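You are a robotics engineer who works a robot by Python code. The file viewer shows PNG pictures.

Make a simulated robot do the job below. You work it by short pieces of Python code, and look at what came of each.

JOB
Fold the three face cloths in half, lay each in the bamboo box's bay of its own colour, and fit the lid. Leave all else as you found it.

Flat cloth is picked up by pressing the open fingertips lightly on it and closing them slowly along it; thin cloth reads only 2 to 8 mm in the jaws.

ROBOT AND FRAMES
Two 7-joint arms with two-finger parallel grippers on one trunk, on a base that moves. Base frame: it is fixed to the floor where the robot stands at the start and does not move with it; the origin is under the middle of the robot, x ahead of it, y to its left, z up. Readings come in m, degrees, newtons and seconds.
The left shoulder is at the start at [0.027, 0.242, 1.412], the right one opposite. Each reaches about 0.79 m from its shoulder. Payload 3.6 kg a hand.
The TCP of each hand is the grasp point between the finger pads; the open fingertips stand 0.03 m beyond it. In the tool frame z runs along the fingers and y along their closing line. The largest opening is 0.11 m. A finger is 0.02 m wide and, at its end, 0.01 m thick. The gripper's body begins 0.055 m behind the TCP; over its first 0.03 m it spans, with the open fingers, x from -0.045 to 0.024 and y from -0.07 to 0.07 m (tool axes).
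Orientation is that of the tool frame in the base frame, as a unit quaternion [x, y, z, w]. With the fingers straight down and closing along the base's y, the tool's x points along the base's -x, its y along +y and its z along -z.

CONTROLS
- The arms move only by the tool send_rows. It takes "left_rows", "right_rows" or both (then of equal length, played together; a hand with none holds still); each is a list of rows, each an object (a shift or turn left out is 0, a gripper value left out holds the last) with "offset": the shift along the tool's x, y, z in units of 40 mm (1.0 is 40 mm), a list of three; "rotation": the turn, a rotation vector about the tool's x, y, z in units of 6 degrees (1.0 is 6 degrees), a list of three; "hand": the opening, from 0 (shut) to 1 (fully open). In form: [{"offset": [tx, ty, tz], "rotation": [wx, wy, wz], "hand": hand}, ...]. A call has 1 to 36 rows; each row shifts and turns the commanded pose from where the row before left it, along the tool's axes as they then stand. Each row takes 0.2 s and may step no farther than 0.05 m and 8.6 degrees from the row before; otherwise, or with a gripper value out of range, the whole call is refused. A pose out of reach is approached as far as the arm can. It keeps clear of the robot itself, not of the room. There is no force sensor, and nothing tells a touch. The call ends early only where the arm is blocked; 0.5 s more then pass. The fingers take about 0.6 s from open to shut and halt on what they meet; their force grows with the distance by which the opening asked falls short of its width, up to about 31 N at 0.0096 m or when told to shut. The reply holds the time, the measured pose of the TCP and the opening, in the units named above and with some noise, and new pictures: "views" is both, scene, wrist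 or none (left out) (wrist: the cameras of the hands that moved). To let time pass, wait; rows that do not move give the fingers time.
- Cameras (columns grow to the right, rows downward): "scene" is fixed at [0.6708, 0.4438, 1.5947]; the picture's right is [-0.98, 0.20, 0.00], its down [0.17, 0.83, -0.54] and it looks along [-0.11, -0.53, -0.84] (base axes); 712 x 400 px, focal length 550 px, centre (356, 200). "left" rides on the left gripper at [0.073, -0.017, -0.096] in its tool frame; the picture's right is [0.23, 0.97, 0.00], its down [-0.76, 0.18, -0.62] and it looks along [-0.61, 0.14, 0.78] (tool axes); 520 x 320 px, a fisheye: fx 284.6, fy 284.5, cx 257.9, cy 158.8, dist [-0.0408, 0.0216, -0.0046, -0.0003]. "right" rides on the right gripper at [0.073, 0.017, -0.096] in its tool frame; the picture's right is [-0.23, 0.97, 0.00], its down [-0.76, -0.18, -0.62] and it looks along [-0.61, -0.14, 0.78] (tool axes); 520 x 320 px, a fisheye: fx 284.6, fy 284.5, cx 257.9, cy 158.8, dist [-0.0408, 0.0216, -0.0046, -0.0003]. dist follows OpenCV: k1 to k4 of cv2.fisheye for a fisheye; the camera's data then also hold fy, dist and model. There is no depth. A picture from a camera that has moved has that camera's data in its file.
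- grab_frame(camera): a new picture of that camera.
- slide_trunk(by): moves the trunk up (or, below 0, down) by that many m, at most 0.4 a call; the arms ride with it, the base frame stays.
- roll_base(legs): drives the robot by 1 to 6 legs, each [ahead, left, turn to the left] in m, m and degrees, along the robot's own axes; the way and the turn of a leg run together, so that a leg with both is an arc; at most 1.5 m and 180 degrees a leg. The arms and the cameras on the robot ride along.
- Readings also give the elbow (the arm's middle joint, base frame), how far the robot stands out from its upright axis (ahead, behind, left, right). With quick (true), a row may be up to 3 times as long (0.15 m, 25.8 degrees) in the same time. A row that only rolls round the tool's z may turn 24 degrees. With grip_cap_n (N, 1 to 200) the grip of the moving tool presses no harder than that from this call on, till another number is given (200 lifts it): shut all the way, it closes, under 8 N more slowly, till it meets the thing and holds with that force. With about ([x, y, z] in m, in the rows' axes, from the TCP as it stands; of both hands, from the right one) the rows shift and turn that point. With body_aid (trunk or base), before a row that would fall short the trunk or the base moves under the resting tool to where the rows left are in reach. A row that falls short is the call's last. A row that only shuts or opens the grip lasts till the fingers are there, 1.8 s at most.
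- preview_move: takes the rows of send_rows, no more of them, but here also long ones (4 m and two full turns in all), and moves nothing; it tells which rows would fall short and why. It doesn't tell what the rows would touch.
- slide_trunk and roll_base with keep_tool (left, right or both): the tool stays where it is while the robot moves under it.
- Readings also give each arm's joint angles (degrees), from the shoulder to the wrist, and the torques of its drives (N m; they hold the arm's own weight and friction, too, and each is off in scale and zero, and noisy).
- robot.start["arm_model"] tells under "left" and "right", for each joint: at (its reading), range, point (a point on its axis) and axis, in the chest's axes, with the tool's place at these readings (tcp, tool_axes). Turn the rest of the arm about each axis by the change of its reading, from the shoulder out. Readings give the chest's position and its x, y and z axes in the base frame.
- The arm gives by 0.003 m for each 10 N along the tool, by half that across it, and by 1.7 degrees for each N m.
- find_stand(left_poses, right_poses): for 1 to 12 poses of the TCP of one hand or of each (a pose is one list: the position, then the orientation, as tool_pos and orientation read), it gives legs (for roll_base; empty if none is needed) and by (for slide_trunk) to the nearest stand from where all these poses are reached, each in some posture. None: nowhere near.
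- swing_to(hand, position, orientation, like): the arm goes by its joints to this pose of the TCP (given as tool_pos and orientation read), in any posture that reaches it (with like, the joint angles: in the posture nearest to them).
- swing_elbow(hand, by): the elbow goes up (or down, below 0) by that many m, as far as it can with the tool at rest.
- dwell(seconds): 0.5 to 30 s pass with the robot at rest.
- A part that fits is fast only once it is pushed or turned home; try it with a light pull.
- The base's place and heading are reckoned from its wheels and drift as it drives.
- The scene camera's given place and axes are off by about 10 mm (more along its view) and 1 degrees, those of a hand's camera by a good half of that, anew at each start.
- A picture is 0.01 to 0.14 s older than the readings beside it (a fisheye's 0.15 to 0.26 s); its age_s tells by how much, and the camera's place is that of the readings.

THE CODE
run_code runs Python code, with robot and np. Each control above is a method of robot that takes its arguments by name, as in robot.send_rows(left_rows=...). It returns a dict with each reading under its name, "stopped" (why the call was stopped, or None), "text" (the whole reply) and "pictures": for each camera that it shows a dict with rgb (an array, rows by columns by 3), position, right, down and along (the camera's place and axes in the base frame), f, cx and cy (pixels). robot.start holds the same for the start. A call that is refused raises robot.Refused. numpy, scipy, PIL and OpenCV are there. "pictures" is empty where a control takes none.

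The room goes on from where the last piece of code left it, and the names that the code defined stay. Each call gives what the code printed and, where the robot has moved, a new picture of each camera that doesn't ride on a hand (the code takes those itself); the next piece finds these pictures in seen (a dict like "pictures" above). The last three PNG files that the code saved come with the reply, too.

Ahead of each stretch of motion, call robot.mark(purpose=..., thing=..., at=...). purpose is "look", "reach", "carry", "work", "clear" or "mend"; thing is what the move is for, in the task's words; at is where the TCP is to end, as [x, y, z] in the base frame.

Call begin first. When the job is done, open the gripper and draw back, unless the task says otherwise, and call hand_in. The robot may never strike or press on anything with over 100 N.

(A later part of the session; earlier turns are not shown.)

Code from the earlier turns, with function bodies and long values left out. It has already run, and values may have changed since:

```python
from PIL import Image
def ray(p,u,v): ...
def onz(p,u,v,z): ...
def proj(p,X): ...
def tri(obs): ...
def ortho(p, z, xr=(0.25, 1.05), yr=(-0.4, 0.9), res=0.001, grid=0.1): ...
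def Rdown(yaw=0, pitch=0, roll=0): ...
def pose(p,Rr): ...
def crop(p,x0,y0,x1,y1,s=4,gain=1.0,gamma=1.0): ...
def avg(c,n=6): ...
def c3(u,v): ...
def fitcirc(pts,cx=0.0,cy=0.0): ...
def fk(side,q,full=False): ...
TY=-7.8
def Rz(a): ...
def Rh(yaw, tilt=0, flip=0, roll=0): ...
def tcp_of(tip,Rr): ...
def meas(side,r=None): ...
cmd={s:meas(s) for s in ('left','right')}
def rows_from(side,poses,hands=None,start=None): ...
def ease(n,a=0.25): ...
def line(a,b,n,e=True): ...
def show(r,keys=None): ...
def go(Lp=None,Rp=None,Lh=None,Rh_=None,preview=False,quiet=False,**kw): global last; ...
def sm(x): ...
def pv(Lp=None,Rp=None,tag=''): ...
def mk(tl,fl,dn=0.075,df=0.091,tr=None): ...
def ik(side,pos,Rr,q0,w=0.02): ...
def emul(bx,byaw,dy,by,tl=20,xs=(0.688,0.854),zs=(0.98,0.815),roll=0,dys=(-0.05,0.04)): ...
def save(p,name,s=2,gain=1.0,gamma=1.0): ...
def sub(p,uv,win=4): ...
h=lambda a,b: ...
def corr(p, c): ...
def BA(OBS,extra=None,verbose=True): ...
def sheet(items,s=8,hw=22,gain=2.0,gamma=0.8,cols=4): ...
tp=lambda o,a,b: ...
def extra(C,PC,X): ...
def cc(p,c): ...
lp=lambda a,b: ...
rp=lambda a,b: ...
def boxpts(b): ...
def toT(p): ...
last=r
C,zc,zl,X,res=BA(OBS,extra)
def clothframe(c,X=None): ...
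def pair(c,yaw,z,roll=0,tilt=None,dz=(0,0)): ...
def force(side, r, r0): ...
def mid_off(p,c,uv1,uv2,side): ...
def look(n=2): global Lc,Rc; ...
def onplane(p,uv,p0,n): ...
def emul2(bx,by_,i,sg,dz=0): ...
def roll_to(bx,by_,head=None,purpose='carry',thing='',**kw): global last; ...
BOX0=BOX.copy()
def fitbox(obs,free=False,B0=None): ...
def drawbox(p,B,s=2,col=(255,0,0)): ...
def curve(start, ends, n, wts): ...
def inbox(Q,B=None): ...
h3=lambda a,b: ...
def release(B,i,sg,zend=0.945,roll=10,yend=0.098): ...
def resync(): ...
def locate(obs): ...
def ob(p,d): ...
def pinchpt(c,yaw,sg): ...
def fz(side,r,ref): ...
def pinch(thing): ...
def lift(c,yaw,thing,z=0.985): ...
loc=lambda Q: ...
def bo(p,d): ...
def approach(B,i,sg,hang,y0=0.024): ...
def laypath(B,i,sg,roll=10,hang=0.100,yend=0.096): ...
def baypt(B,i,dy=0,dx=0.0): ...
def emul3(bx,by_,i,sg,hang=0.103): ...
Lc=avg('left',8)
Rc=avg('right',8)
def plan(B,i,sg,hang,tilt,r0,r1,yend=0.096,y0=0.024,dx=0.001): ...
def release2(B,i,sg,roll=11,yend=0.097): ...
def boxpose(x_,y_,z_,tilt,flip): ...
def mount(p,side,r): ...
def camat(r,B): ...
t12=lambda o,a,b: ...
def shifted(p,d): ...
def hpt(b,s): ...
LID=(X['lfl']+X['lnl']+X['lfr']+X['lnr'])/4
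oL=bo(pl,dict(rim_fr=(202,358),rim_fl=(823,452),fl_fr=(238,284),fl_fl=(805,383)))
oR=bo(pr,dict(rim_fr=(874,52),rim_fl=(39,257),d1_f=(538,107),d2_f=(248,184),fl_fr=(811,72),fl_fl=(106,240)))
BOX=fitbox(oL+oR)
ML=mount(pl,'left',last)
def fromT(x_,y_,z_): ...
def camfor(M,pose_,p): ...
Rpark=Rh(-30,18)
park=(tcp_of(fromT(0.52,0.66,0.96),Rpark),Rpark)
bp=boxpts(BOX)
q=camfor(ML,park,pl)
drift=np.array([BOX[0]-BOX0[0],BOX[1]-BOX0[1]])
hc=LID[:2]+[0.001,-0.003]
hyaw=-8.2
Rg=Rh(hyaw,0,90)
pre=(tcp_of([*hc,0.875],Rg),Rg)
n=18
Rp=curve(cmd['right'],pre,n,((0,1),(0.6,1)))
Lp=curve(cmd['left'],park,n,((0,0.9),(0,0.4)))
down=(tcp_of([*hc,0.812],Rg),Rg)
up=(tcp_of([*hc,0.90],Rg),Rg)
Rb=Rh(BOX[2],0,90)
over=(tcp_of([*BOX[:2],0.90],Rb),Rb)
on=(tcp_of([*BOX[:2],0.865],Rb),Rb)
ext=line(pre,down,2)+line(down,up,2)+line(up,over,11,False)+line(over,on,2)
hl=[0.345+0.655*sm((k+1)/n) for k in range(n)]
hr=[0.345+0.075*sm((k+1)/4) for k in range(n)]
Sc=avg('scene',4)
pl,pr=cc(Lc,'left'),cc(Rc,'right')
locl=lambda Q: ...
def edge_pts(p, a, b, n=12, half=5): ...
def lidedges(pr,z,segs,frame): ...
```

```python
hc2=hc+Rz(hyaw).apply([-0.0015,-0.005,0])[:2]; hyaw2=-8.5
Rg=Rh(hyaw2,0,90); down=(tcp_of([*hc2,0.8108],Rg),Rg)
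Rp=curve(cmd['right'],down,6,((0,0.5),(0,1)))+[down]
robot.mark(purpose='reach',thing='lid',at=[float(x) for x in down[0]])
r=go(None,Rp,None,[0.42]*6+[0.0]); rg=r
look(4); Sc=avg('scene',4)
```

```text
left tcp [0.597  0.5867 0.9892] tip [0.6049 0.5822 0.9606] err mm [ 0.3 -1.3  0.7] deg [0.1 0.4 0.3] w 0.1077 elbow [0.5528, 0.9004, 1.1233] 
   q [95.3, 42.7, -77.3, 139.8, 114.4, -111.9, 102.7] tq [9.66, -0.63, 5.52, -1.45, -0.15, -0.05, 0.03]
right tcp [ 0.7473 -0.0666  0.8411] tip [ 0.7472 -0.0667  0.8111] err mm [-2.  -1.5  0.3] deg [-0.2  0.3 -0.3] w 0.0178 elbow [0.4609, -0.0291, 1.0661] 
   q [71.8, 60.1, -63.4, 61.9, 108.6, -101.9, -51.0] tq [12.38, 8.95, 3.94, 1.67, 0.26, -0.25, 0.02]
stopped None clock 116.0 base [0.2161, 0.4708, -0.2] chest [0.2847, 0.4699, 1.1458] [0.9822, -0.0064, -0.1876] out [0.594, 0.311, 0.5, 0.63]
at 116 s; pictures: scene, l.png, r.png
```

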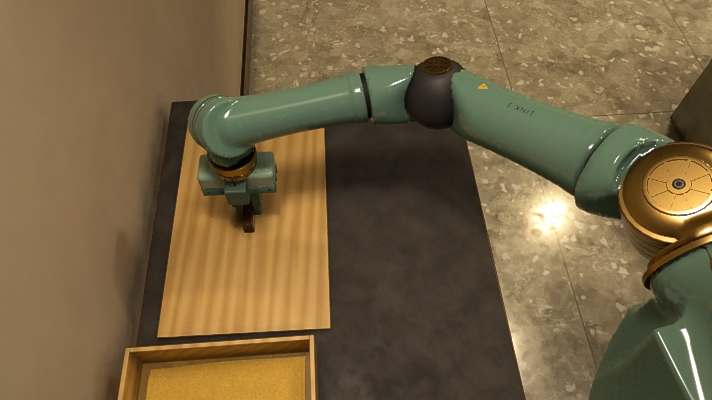

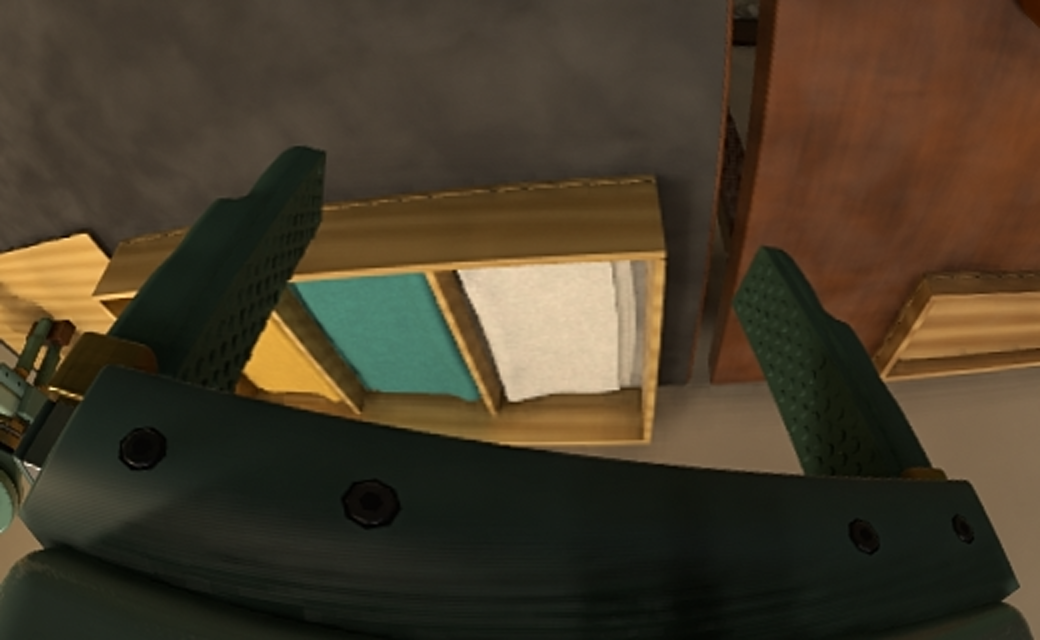

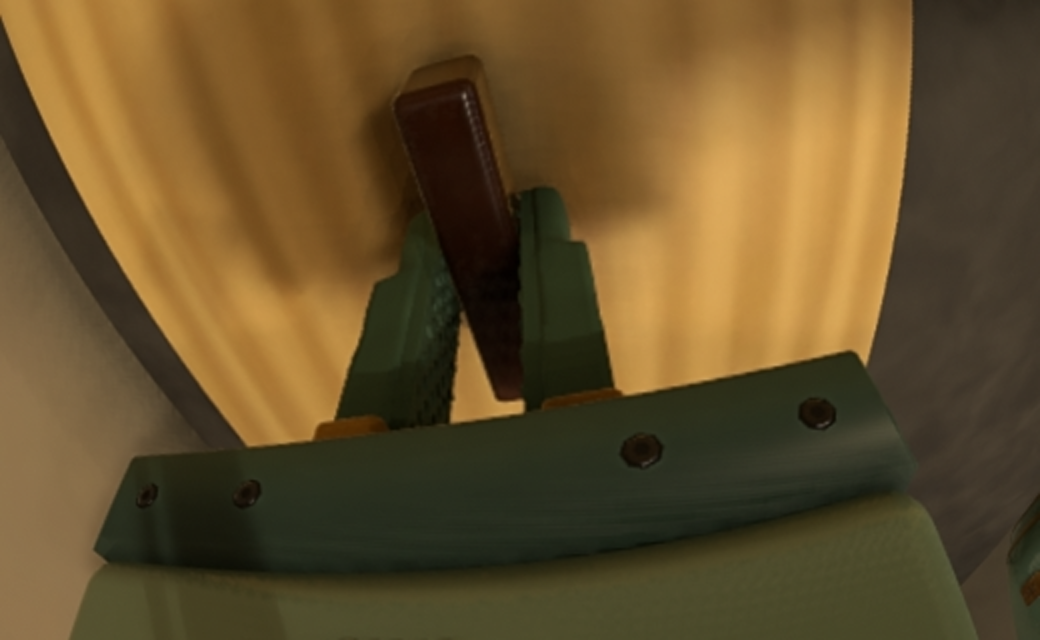

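```python
L11,R11,S11=Lc,Rc,Sc
up=(down[0]+[0,0,0.095],Rg)
robot.mark(purpose='carry',thing='lid',at=[float(x) for x in up[0]])
r=go(None,line(cmd['right'],up,8)); print(force('right',r,rg))
look(6); Sc=avg('scene',6); save(Lc,'l.png',3,1.2,0.85); save(Sc,'s.png',2)
```

```text
left tcp [0.5973 0.5863 0.9891] tip [0.6051 0.5817 0.9605] err mm [ 0.6 -1.7  0.6] deg [0.  0.4 0.1] w 0.1077 elbow [0.5528, 0.9004, 1.1233] 
   q [95.3, 42.7, -77.3, 139.9, 114.4, -111.9, 102.7] tq [9.62, -0.12, 5.86, -1.31, -0.22, -0.05, 0.04]
right tcp [ 0.7486 -0.0659  0.9354] tip [ 0.7484 -0.066   0.9054] err mm [-0.7 -0.8 -0.4] deg [-0.1  0.3 -0.1] w 0.0178 elbow [0.4604, -0.0366, 1.1023] 
   q [82.1, 62.9, -62.6, 66.2, 118.2, -119.1, -40.7] tq [16.25, 6.83, 5.83, 2.09, 0.09, -0.09, 0.03]
stopped None clock 118.1 base [0.2161, 0.4708, -0.2] chest [0.285, 0.4694, 1.1457] [0.9821, -0.0064, -0.188] out [0.595, 0.311, 0.499, 0.631]
(array([-8.3202,  0.3928, -4.0789]), np.float64(-7.2380756949762155))
at 118 s; pictures: scene, r.png, l.png, s.png
```

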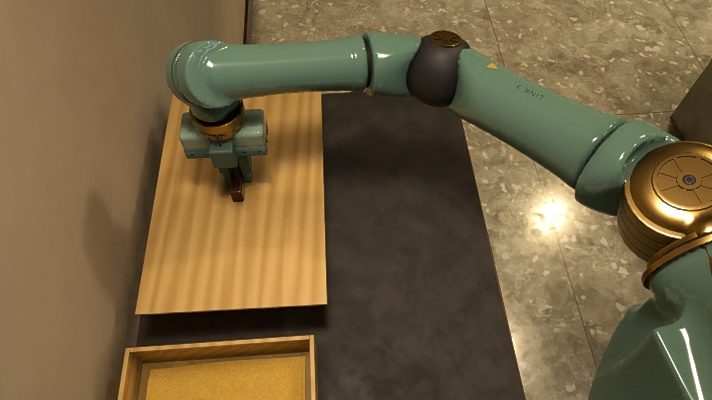

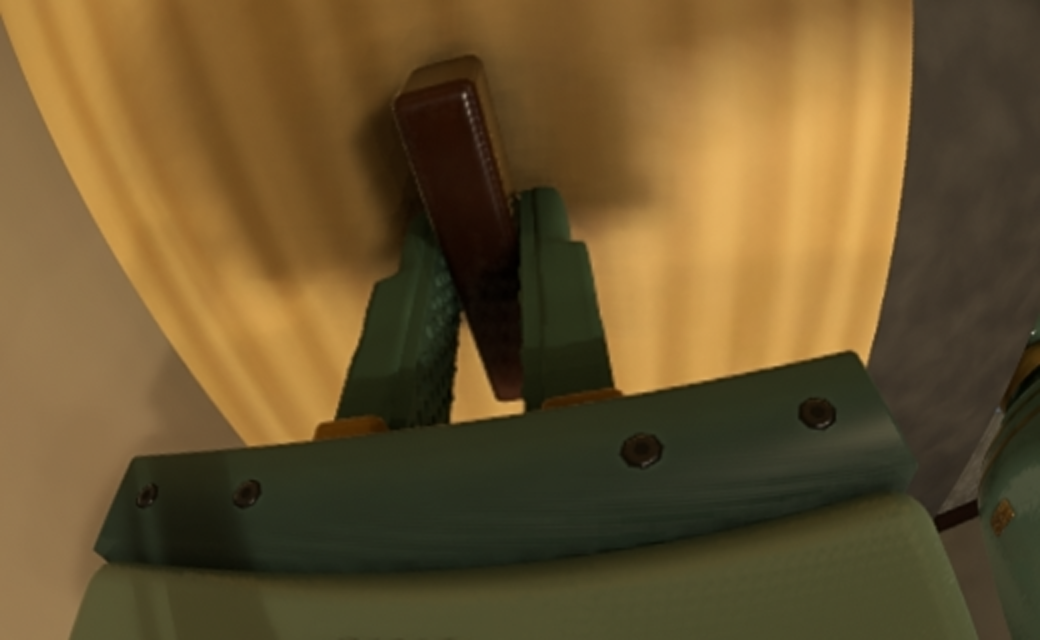

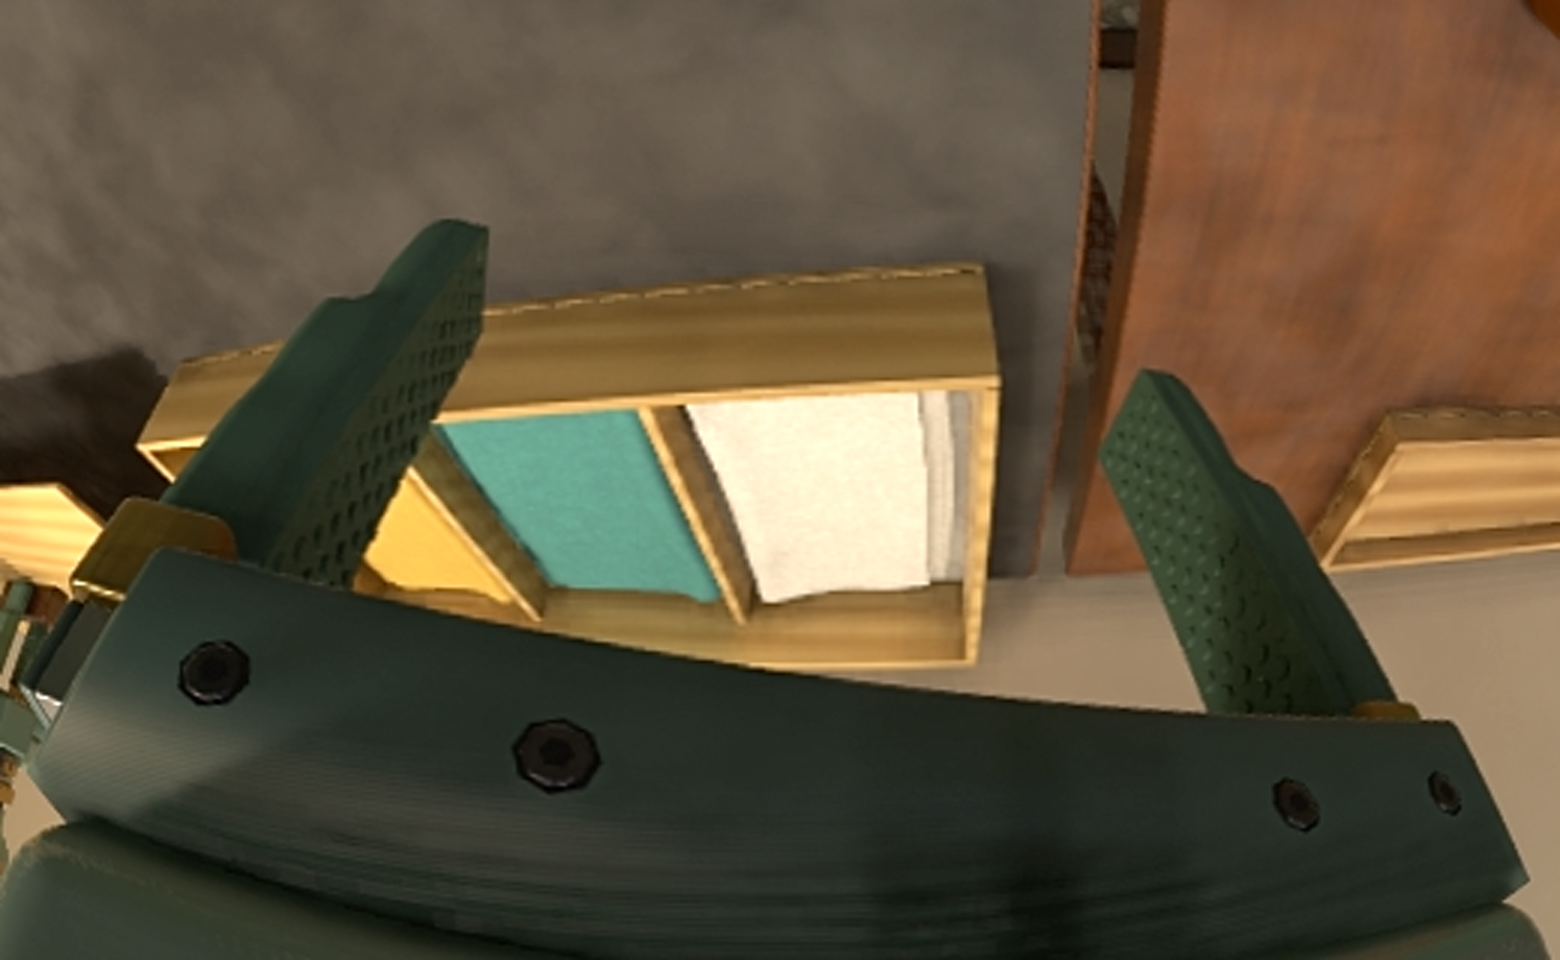

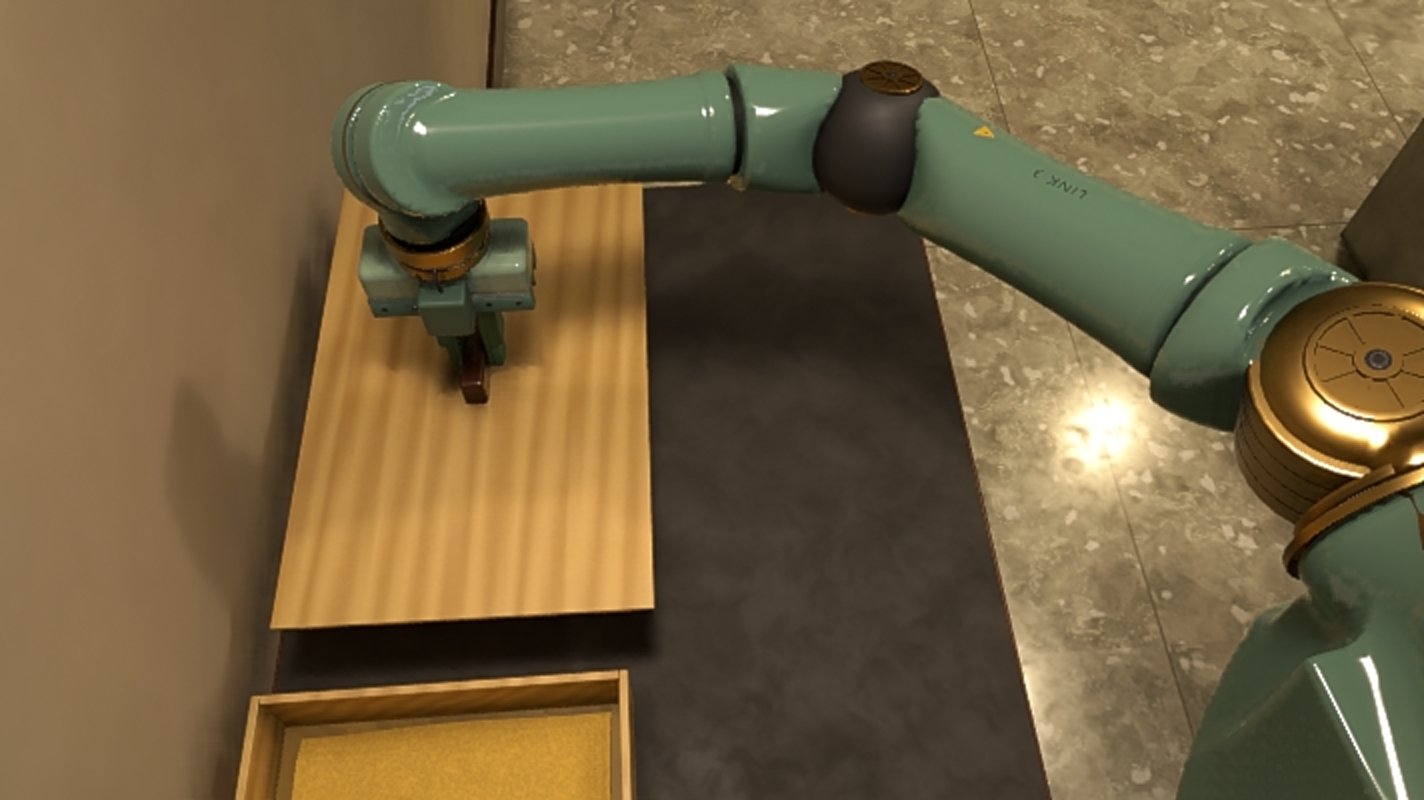

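```python
S12,L12,R12=Sc,Lc,Rc
tgt=np.array([0.8338,0.3825])+[0.0007,-0.0012]; tyaw=hyaw2+1.25
Rb=Rh(tyaw,0,90); over=(tcp_of([*tgt,0.885],Rb),Rb)
Rp=curve(cmd['right'],over,19,((0,0.93),(0.7,1)))
r=go(None,Rp,preview=True)
if 'every row' in r['text']:
    robot.mark(purpose='carry',thing='lid',at=[float(x) for x in over[0]])
    rh0=go(None,Rp)
    look(6); Sc=avg('scene',6); save(Lc,'l.png',3,1.2,0.85); save(Sc,'s.png',2)
```

```text
every row is in reach
left tcp [0.5975 0.5872 0.9893] tip [0.6054 0.5827 0.9607] err mm [ 0.8 -0.8  0.8] deg [0.2 0.2 0.3] w 0.1077 elbow [0.5555, 0.9011, 1.1217] 
   q [95.8, 42.8, -77.2, 139.9, 115.0, -112.0, 102.8] tq [9.88, -0.56, 6.03, -1.68, -0.13, -0.04, 0.02]
right tcp [0.8348 0.3803 0.914 ] tip [0.8347 0.3804 0.884 ] err mm [ 0.3 -1.  -1. ] deg [ 0.1  0.2 -0.3] w 0.0178 elbow [0.6097, 0.1944, 1.0956] 
   q [91.2, 10.7, -77.7, 57.5, 114.6, -115.0, 0.7] tq [23.26, -0.34, 5.0, 2.2, 0.09, -0.18, 0.07]
stopped None clock 122.7 base [0.2161, 0.4708, -0.2] chest [0.2867, 0.471, 1.1442] [0.9818, -0.0065, -0.19] out [0.678, 0.311, 0.5, 0.345]
at 123 s; pictures: scene, r.png, l.png, s.png
```

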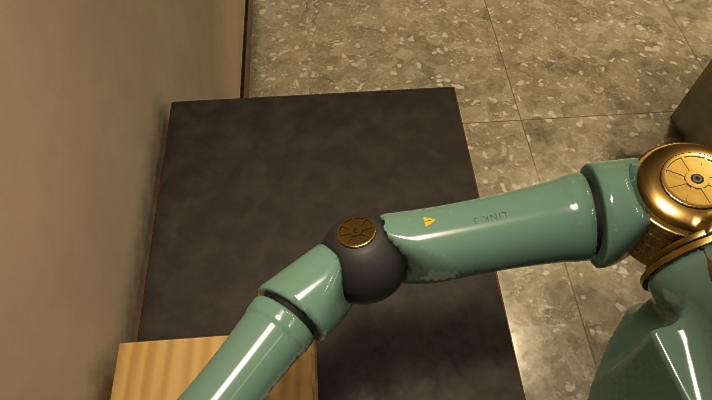

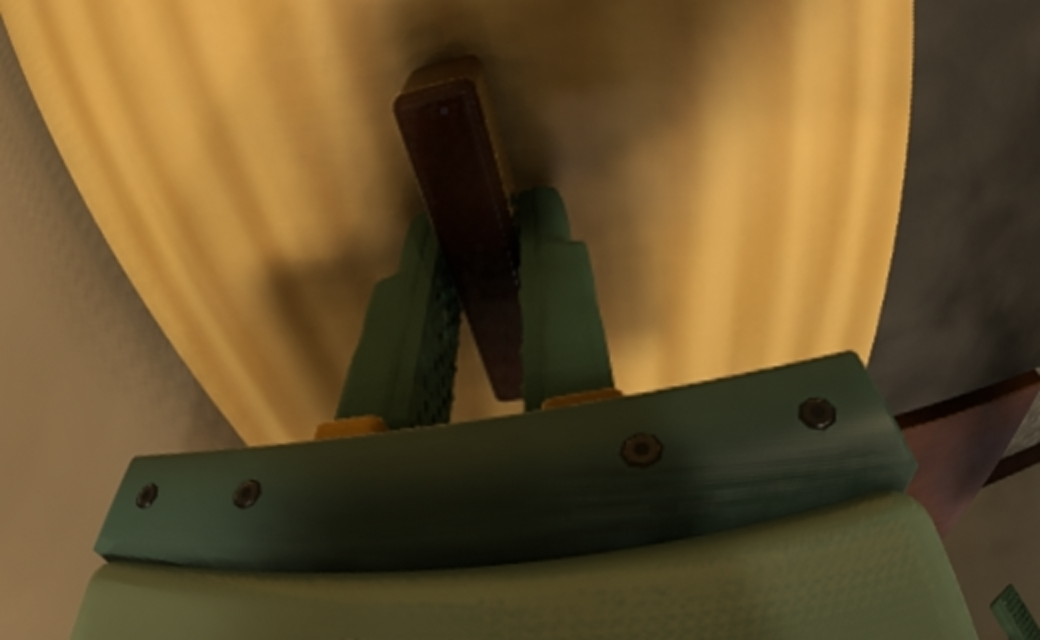

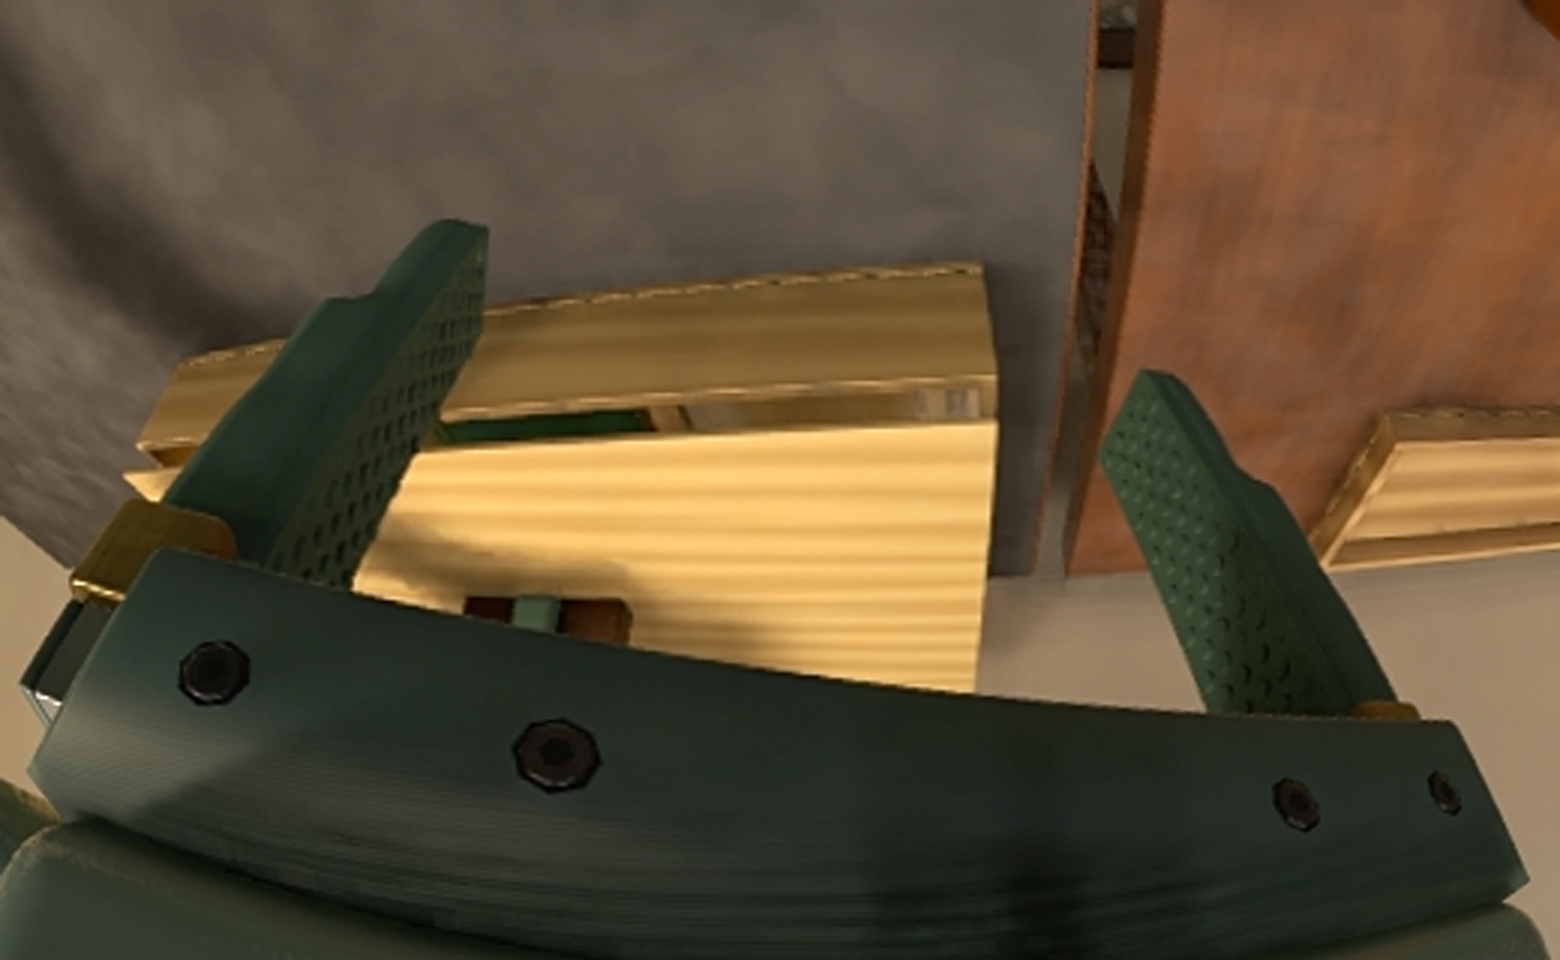

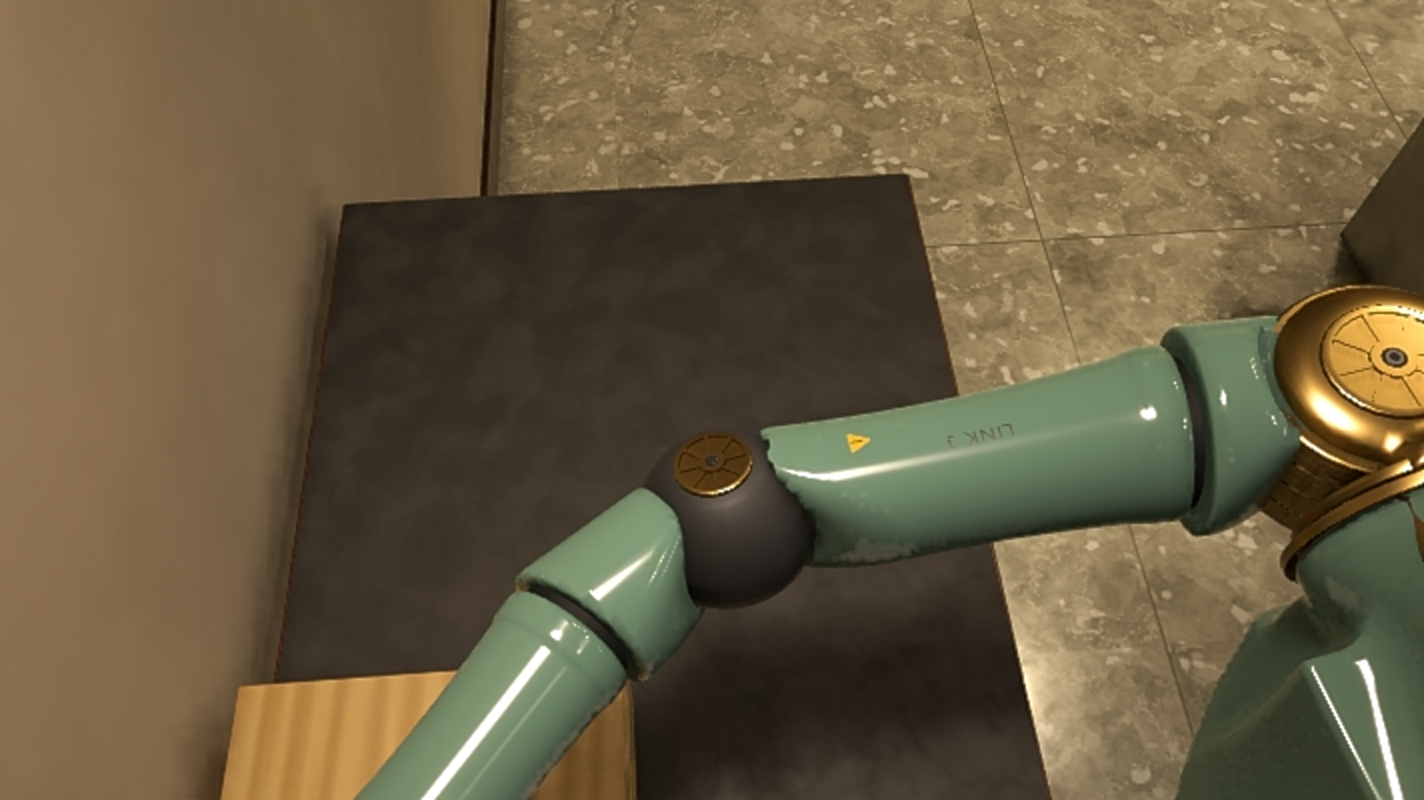

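```python
S13,L13=Sc,Lc
ZR=0.8612
def edgefit(p,a,b,z,axis,B,half=3,n=16):
    Q=np.array([inbox(onz(p,*uv,z),B) for uv in edge_pts(p,a,b,n,half)])
    o=1-axis; k=np.polyfit(Q[:,o],Q[:,axis],1); rs=Q[:,axis]-np.polyval(k,Q[:,o]); ok=np.abs(rs)<max(2*rs.std(),2e-4); k=np.polyfit(Q[ok,o],Q[ok,axis],1)
    m=Q[:,o].mean(); return f'pos {np.polyval(k,m)*1000:.1f} mm at {m:.3f}, yaw {np.degrees(k[0])*(1 if axis==1 else -1):.2f}, sd {rs.std()*1000:.2f}'
def modeledge(p,a,b,z,axis,B,half=3,n=16):
    W=lambda q:np.array([B[0],B[1],0])+Rz(B[2]).apply([q[0],q[1],z]); Q=[]
    for t in np.linspace(0,1,n):
        c=np.array(a)+(np.array(b)-np.array(a))*t; d=(np.array(b)-np.array(a))*0.01
        u0,u1=proj(p,W(c))[0],proj(p,W(c+d))[0]; Q.append(inbox(onz(p,*edge_pts(p,u0,u1,1,half)[0],z),B))
    Q=np.array(Q); o=1-axis; k=np.polyfit(Q[:,o],Q[:,axis],1); rs=Q[:,axis]-np.polyval(k,Q[:,o]); ok=np.abs(rs)<max(1.8*rs.std(),2e-4); k=np.polyfit(Q[ok,o],Q[ok,axis],1)
    m=Q[:,o].mean(); return f'pos {np.polyval(k,m)*1000:.1f} mm at {m:.3f}, yaw {np.degrees(k[0])*(1 if axis==1 else -1):.2f}, sd {rs.std()*1000:.2f}'
Bw=[0.8331,0.385,-7.22]; pS0=cc(S12,'scene'); pS1=cc(S13,'scene'); ZL=0.8805
print('scene right edge  box',modeledge(pS0,(-0.11,-0.212),(0.11,-0.212),ZR,1,Bw,2),'| lid',modeledge(pS1,(0.0,-0.212),(0.115,-0.212),ZL,1,Bw,4))
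print('scene far edge    box',modeledge(pS0,(0.127,-0.205),(0.127,-0.15),ZR,0,Bw,2),'| lid',modeledge(pS1,(0.127,-0.205),(0.127,-0.15),ZL,0,Bw,4))
print('scene near edge   box',modeledge(pS0,(-0.127,-0.205),(-0.127,-0.14),ZR,0,Bw,2),'| lid',modeledge(pS1,(-0.127,-0.185),(-0.127,-0.135),ZL,0,Bw,2))
pA=cc(L12,'left'); pB=cc(L13,'left'); Bl=[0.8354,0.3818,-7.24]
print('left  left edge   box',modeledge(pA,(-0.12,0.212),(0.02,0.212),ZR,1,Bl,2),'| lid',modeledge(pB,(-0.12,0.212),(0.02,0.212),ZL,1,Bl,3))
print('left  near edge   box',modeledge(pA,(-0.127,0.0),(-0.127,0.2),ZR,0,Bl,1.5),'| box now',modeledge(pB,(-0.127,0.0),(-0.127,0.2),ZR,0,Bl,1.5),'| lid',modeledge(pB,(-0.127,0.0),(-0.127,0.2),ZL,0,Bl,3))
for nm,a_,b_ in [('nl',(997,374),(997,421)),('nr',(135,443),(122,474))]:
    print(nm,inbox(onz(pB,*h3(*a_),ZR),Bl),inbox(onz(pB,*h3(*b_),ZL),Bl))
Image.fromarray(np.hstack([crop(L13,25,110,95,180,10,1.1),crop(L13,290,100,360,170,10,1.1)])).save('a.png')
Image.fromarray(np.vstack([np.hstack([crop(s_,100,325,160,400,8,1.3),crop(s_,280,325,340,400,8,1.3)]) for s_ in (S12,S13)])).save('b.png')
```

```text
scene right edge  box pos -209.2 mm at -0.000, yaw -0.01, sd 0.00 | lid pos -208.6 mm at 0.057, yaw 0.35, sd 0.18
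scene far edge    box pos 125.5 mm at -0.177, yaw 0.20, sd 0.16 | lid pos 126.7 mm at -0.177, yaw -0.11, sd 0.15
scene near edge   box pos -127.7 mm at -0.172, yaw -0.11, sd 0.17 | lid pos -129.0 mm at -0.160, yaw -0.02, sd 0.96
left  left edge   box pos 211.1 mm at -0.050, yaw -0.05, sd 0.22 | lid pos 211.0 mm at -0.050, yaw -0.04, sd 0.27
left  near edge   box pos -127.0 mm at 0.100, yaw -0.08, sd 0.31 | box now pos -126.3 mm at 0.100, yaw 1.33, sd 1.37 | lid pos -129.1 mm at 0.101, yaw -0.12, sd 0.75
nl [-0.1309  0.2128  0.8612] [-0.1298  0.211   0.8805]
nr [-0.1307 -0.208   0.8612] [-0.1297 -0.2075  0.8805]
at 123 s; pictures: a.png, b.png
```

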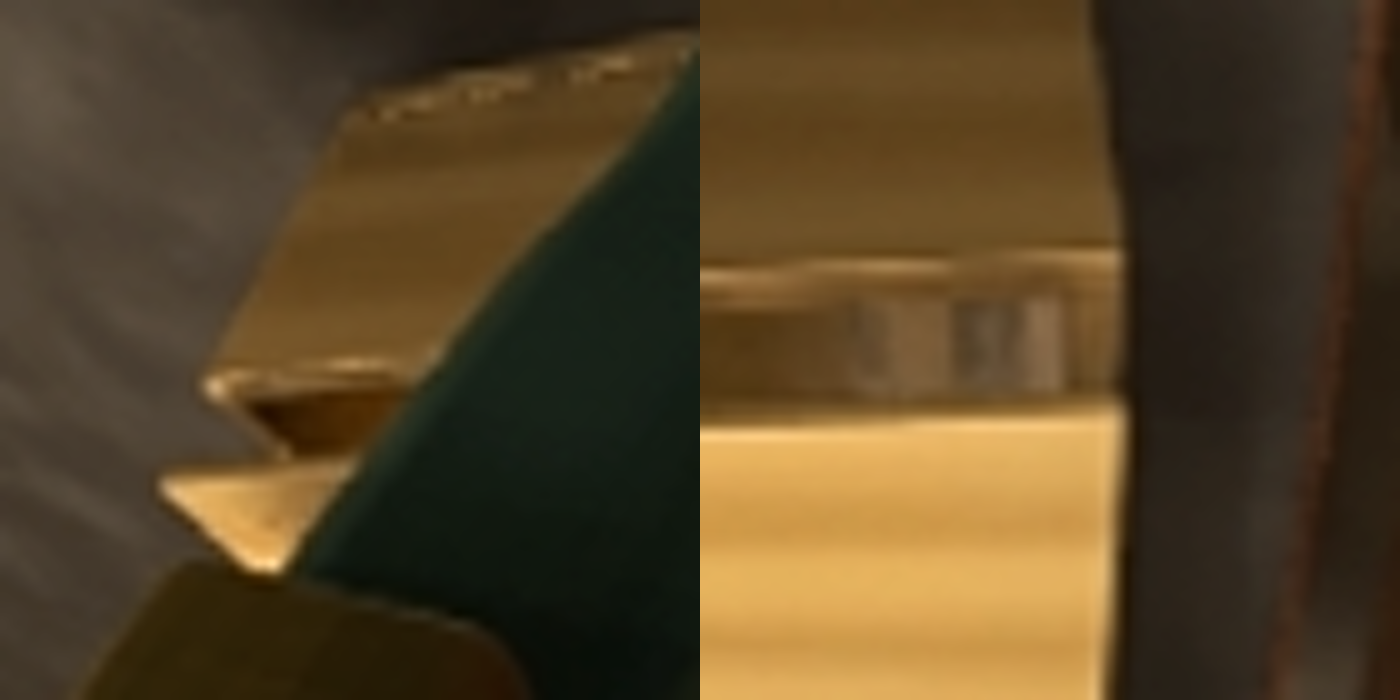

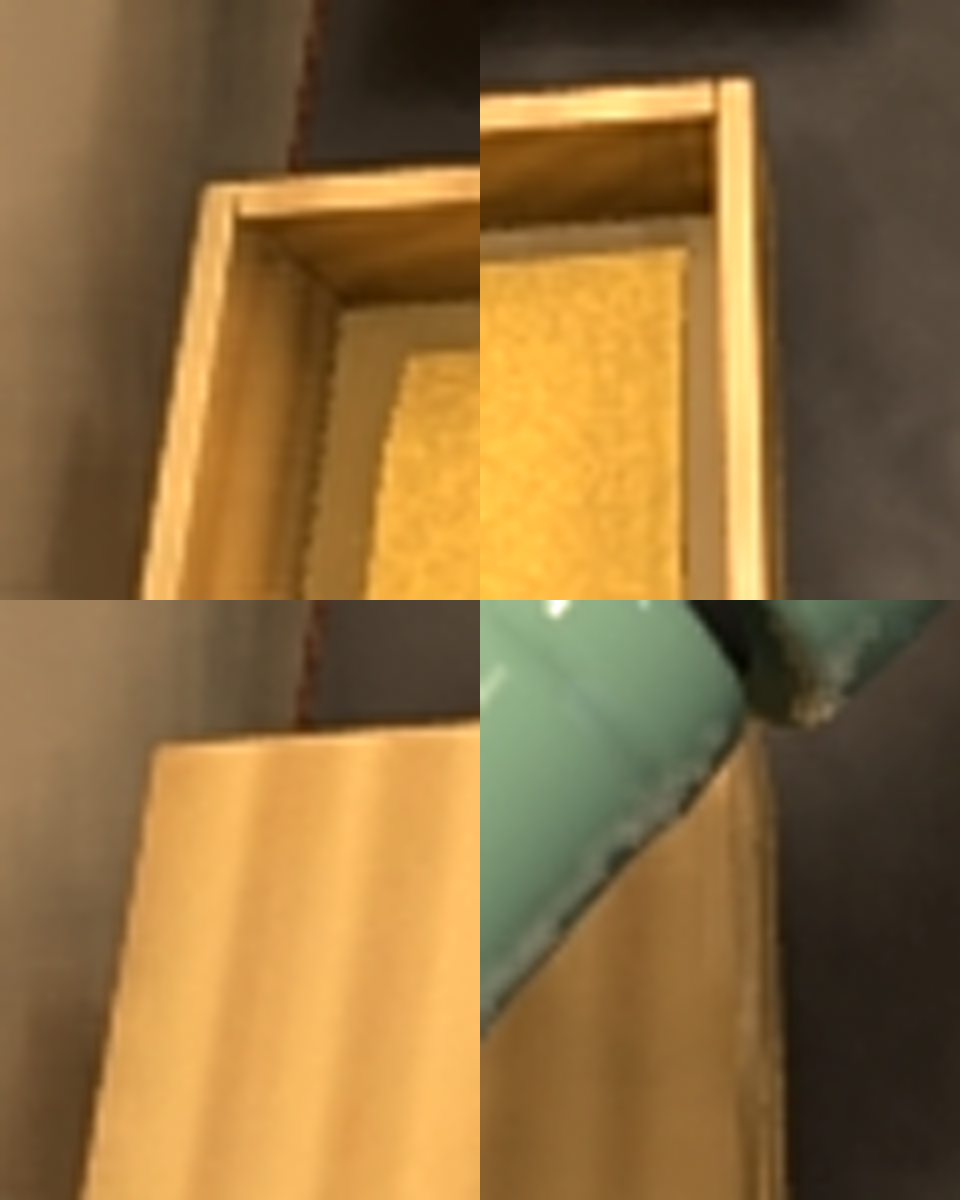

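```python
tgt2=tgt+Rz(TY).apply([-0.0007,0,0])[:2]
on=(tcp_of([*tgt2,0.8655],Rb),Rb)
robot.mark(purpose='work',thing='lid',at=[float(x) for x in on[0]])
r=go(None,curve(cmd['right'],on,8,((0,0.3),(0,1)))); print(force('right',r,rh0)); r_on=r
look(6); Sc=avg('scene',6); save(Lc,'l.png',3,1.2,0.85)
Image.fromarray(np.hstack([crop(Lc,25,110,95,180,10,1.1),crop(Lc,290,100,360,170,10,1.1)])).save('a.png')
```

```text
left tcp [0.5974 0.5866 0.9898] tip [0.6053 0.5821 0.9612] err mm [ 0.7 -1.4  1.3] deg [0.2 0.2 0.3] w 0.1077 elbow [0.5555, 0.9011, 1.1217] 
   q [95.7, 42.8, -77.2, 139.9, 114.9, -112.0, 102.8] tq [8.89, -0.08, 5.71, -1.86, -0.24, -0.01, 0.0]
right tcp [0.8332 0.3804 0.8994] tip [0.8332 0.3804 0.8694] err mm [-0.6 -1.   3.9] deg [-0.1 -0.1 -0.4] w 0.0178 elbow [0.6106, 0.1946, 1.0846] 
   q [89.6, 10.7, -77.8, 57.5, 112.3, -113.1, -0.3] tq [15.67, 0.51, 3.06, 1.55, 0.29, -0.41, 0.06]
stopped None clock 124.4 base [0.2161, 0.4708, -0.2] chest [0.2856, 0.471, 1.1436] [0.9819, -0.0064, -0.1892] out [0.676, 0.311, 0.5, 0.345]
(array([ 3.0598,  1.0966, 11.7809]), np.float64(13.145041161355062))
at 124 s; pictures: scene, r.png, l.png, a.png
```

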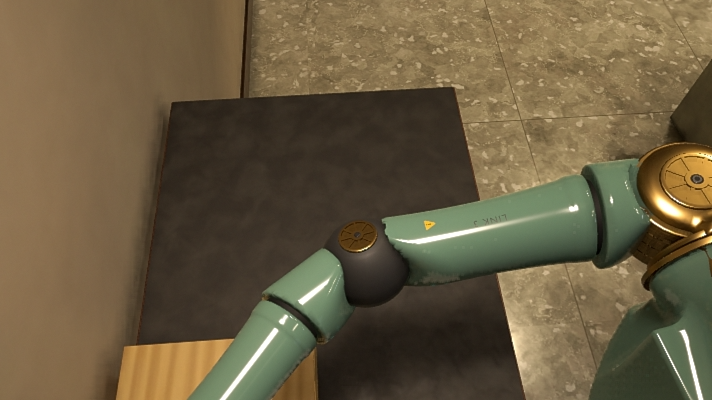

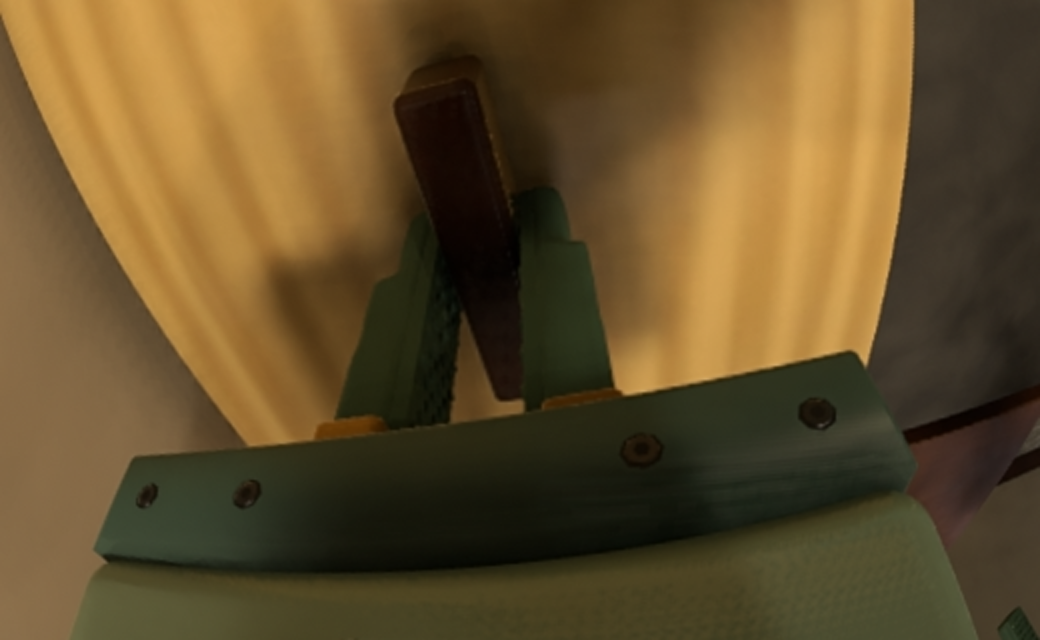

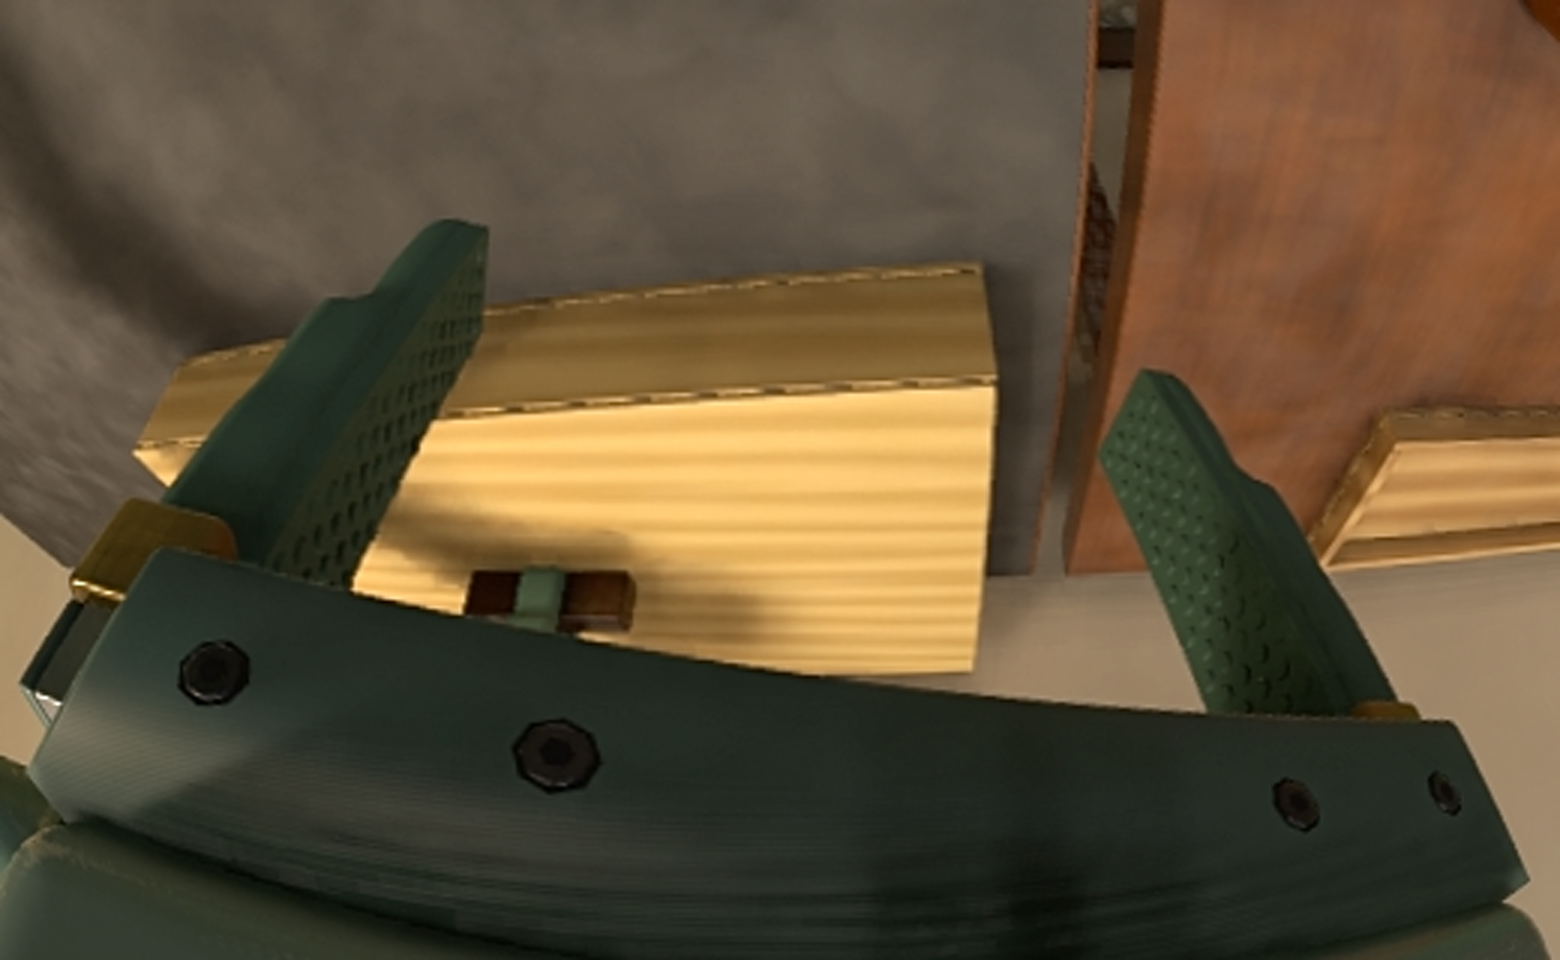

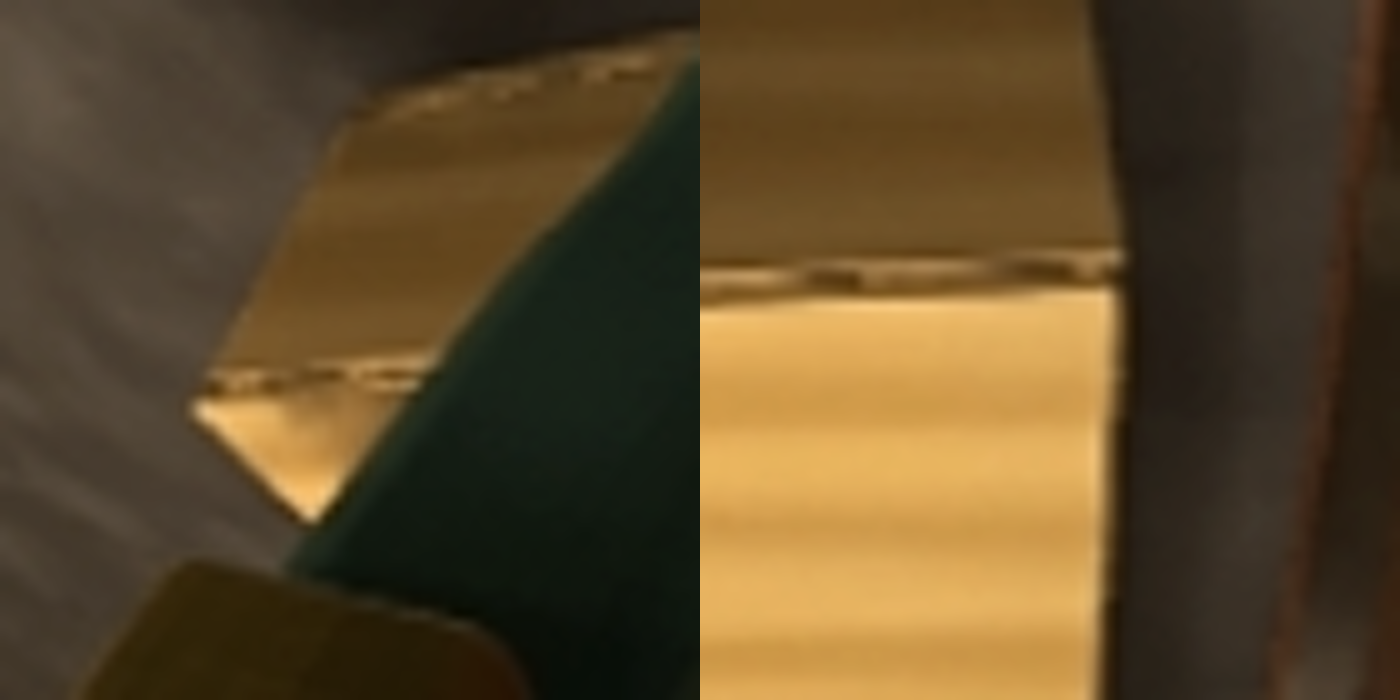

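```python
S14,L14=Sc,Lc
pS2=cc(S14,'scene'); pC=cc(L14,'left')
for z_ in (0.8612,0.8645,0.868):
    print(z_,'scene right',modeledge(pS2,(0.0,-0.212),(0.115,-0.212),z_,1,Bw,4),'| far',modeledge(pS2,(0.127,-0.205),(0.127,-0.15),z_,0,Bw,4))
    print('   left cam left',modeledge(pC,(-0.12,0.212),(0.1,0.212),z_,1,Bl,3),'| far',modeledge(pC,(0.127,0.13),(0.127,0.2),z_,0,Bl,2))
print('box: right',modeledge(pS0,(0.0,-0.212),(0.115,-0.212),ZR,1,Bw,1.5),'| left',modeledge(pA,(-0.12,0.212),(0.1,0.212),ZR,1,Bl,1.5),'| far',modeledge(pA,(0.127,0.13),(0.127,0.2),ZR,0,Bl,1.5))
# brightness profile up the box's near wall, across the seam
from scipy.ndimage import map_coordinates
def prof(p,B,zs):
    out=[]
    for z_ in zs:
        W=np.array([np.array([B[0],B[1],0])+Rz(B[2]).apply([-0.1285,y_,z_]) for y_ in np.linspace(0.02,0.19,80)]); uv=proj(p,W)
        out.append(map_coordinates(p['rgb'].astype(float).mean(2),[uv[:,1],uv[:,0]],order=1).mean())
    return np.array(out)
zs=np.arange(0.855,0.8855,0.001)
for nm,p in (('open',pA),('hover',pB),('on',pC)): print(nm,prof(p,Bl,zs).round(0))
print(zs)
```

```text
0.8612 scene right pos -210.4 mm at 0.057, yaw 0.12, sd 0.19 | far pos 127.7 mm at -0.178, yaw -0.09, sd 0.18
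   left cam left pos 210.9 mm at -0.010, yaw -0.04, sd 0.23 | far pos 133.5 mm at 0.165, yaw 1.50, sd 0.33
0.8645 scene right pos -209.2 mm at 0.057, yaw 0.16, sd 0.21 | far pos 126.4 mm at -0.177, yaw -0.12, sd 0.16
   left cam left pos 210.4 mm at -0.010, yaw -0.08, sd 0.27 | far pos 125.2 mm at 0.165, yaw 1.64, sd 0.36
0.868 scene right pos -208.0 mm at 0.057, yaw 0.17, sd 0.19 | far pos 124.9 mm at -0.177, yaw -0.11, sd 0.15
   left cam left pos 210.0 mm at -0.011, yaw -0.06, sd 0.36 | far pos 117.2 mm at 0.165, yaw -0.09, sd 0.01
box: right pos -210.0 mm at 0.057, yaw -0.14, sd 0.22 | left pos 210.9 mm at -0.010, yaw -0.15, sd 0.28 | far pos 126.9 mm at 0.165, yaw -1.60, sd 5.11
open [ 73.  73.  73.  71.  68.  64.  67.  90. 125. 145. 147. 143. 144. 147. 149. 150. 150. 150. 150. 150. 149. 149. 148. 148. 148. 148. 149. 148. 148.
 148. 148.]
hover [ 69.  67.  65.  64.  75.  90.  90.  79.  74.  70.  57.  42.  35.  34.  35.  36.  36.  36.  35.  35.  34.  35.  45.  59.  79. 111. 149. 161. 157.
 152. 149.]
on [ 69.  67.  64.  68.  85.  95.  84.  71.  80. 116. 151. 162. 159. 154. 151. 147. 144. 142. 140. 139. 140. 142. 146. 149. 152. 155. 156. 155. 154.
 152. 150.]
[0.855 0.856 0.857 0.858 0.859 0.86  0.861 0.862 0.863 0.864 0.865 0.866 0.867 0.868 0.869 0.87  0.871 0.872 0.873 0.874 0.875 0.876 0.877 0.878
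 0.879 0.88  0.881 0.882 0.883 0.884 0.885]
at 124 s; pictures: none, as the robot has not moved
```

```python
press=(tcp_of([*tgt2,0.861],Rb),Rb)
robot.mark(purpose='work',thing='lid',at=[float(x) for x in meas('right')[0]])
r=go(None,line(cmd['right'],press,3)); print(force('right',r,rh0))
Lc=avg('left',6); print(prof(cc(Lc,'left'),Bl,zs[:16]).round(0))
```

```text
left tcp [0.597  0.5865 0.9899] tip [0.605  0.5819 0.9613] err mm [ 0.3 -1.5  1.4] deg [0.1 0.1 0.2] w 0.1077 elbow [0.5555, 0.9011, 1.1217] 
   q [95.7, 42.8, -77.2, 139.9, 114.9, -112.0, 102.7] tq [8.95, -0.14, 5.91, -1.75, -0.18, -0.06, 0.01]
right tcp [0.8332 0.3804 0.8993] tip [0.8332 0.3804 0.8693] err mm [-0.6 -1.   8.3] deg [-0.1 -0.1 -0.4] w 0.0178 elbow [0.6108, 0.1983, 1.0841] 
   q [89.6, 10.6, -77.8, 57.3, 112.2, -113.0, -0.5] tq [11.07, -0.65, 2.04, 0.43, 0.17, -0.01, -0.07]
stopped None clock 125.2 base [0.2161, 0.4708, -0.2] chest [0.2834, 0.4717, 1.1433] [0.982, -0.0066, -0.1886] out [0.676, 0.311, 0.5, 0.344]
(array([-3.1865, -2.9637, 22.7688]), np.float64(21.003257111725777))
[ 72.  70.  67.  68.  83.  99.  94.  76.  76. 107. 147. 166. 166. 161. 157. 153.]
at 125 s; pictures: scene
```

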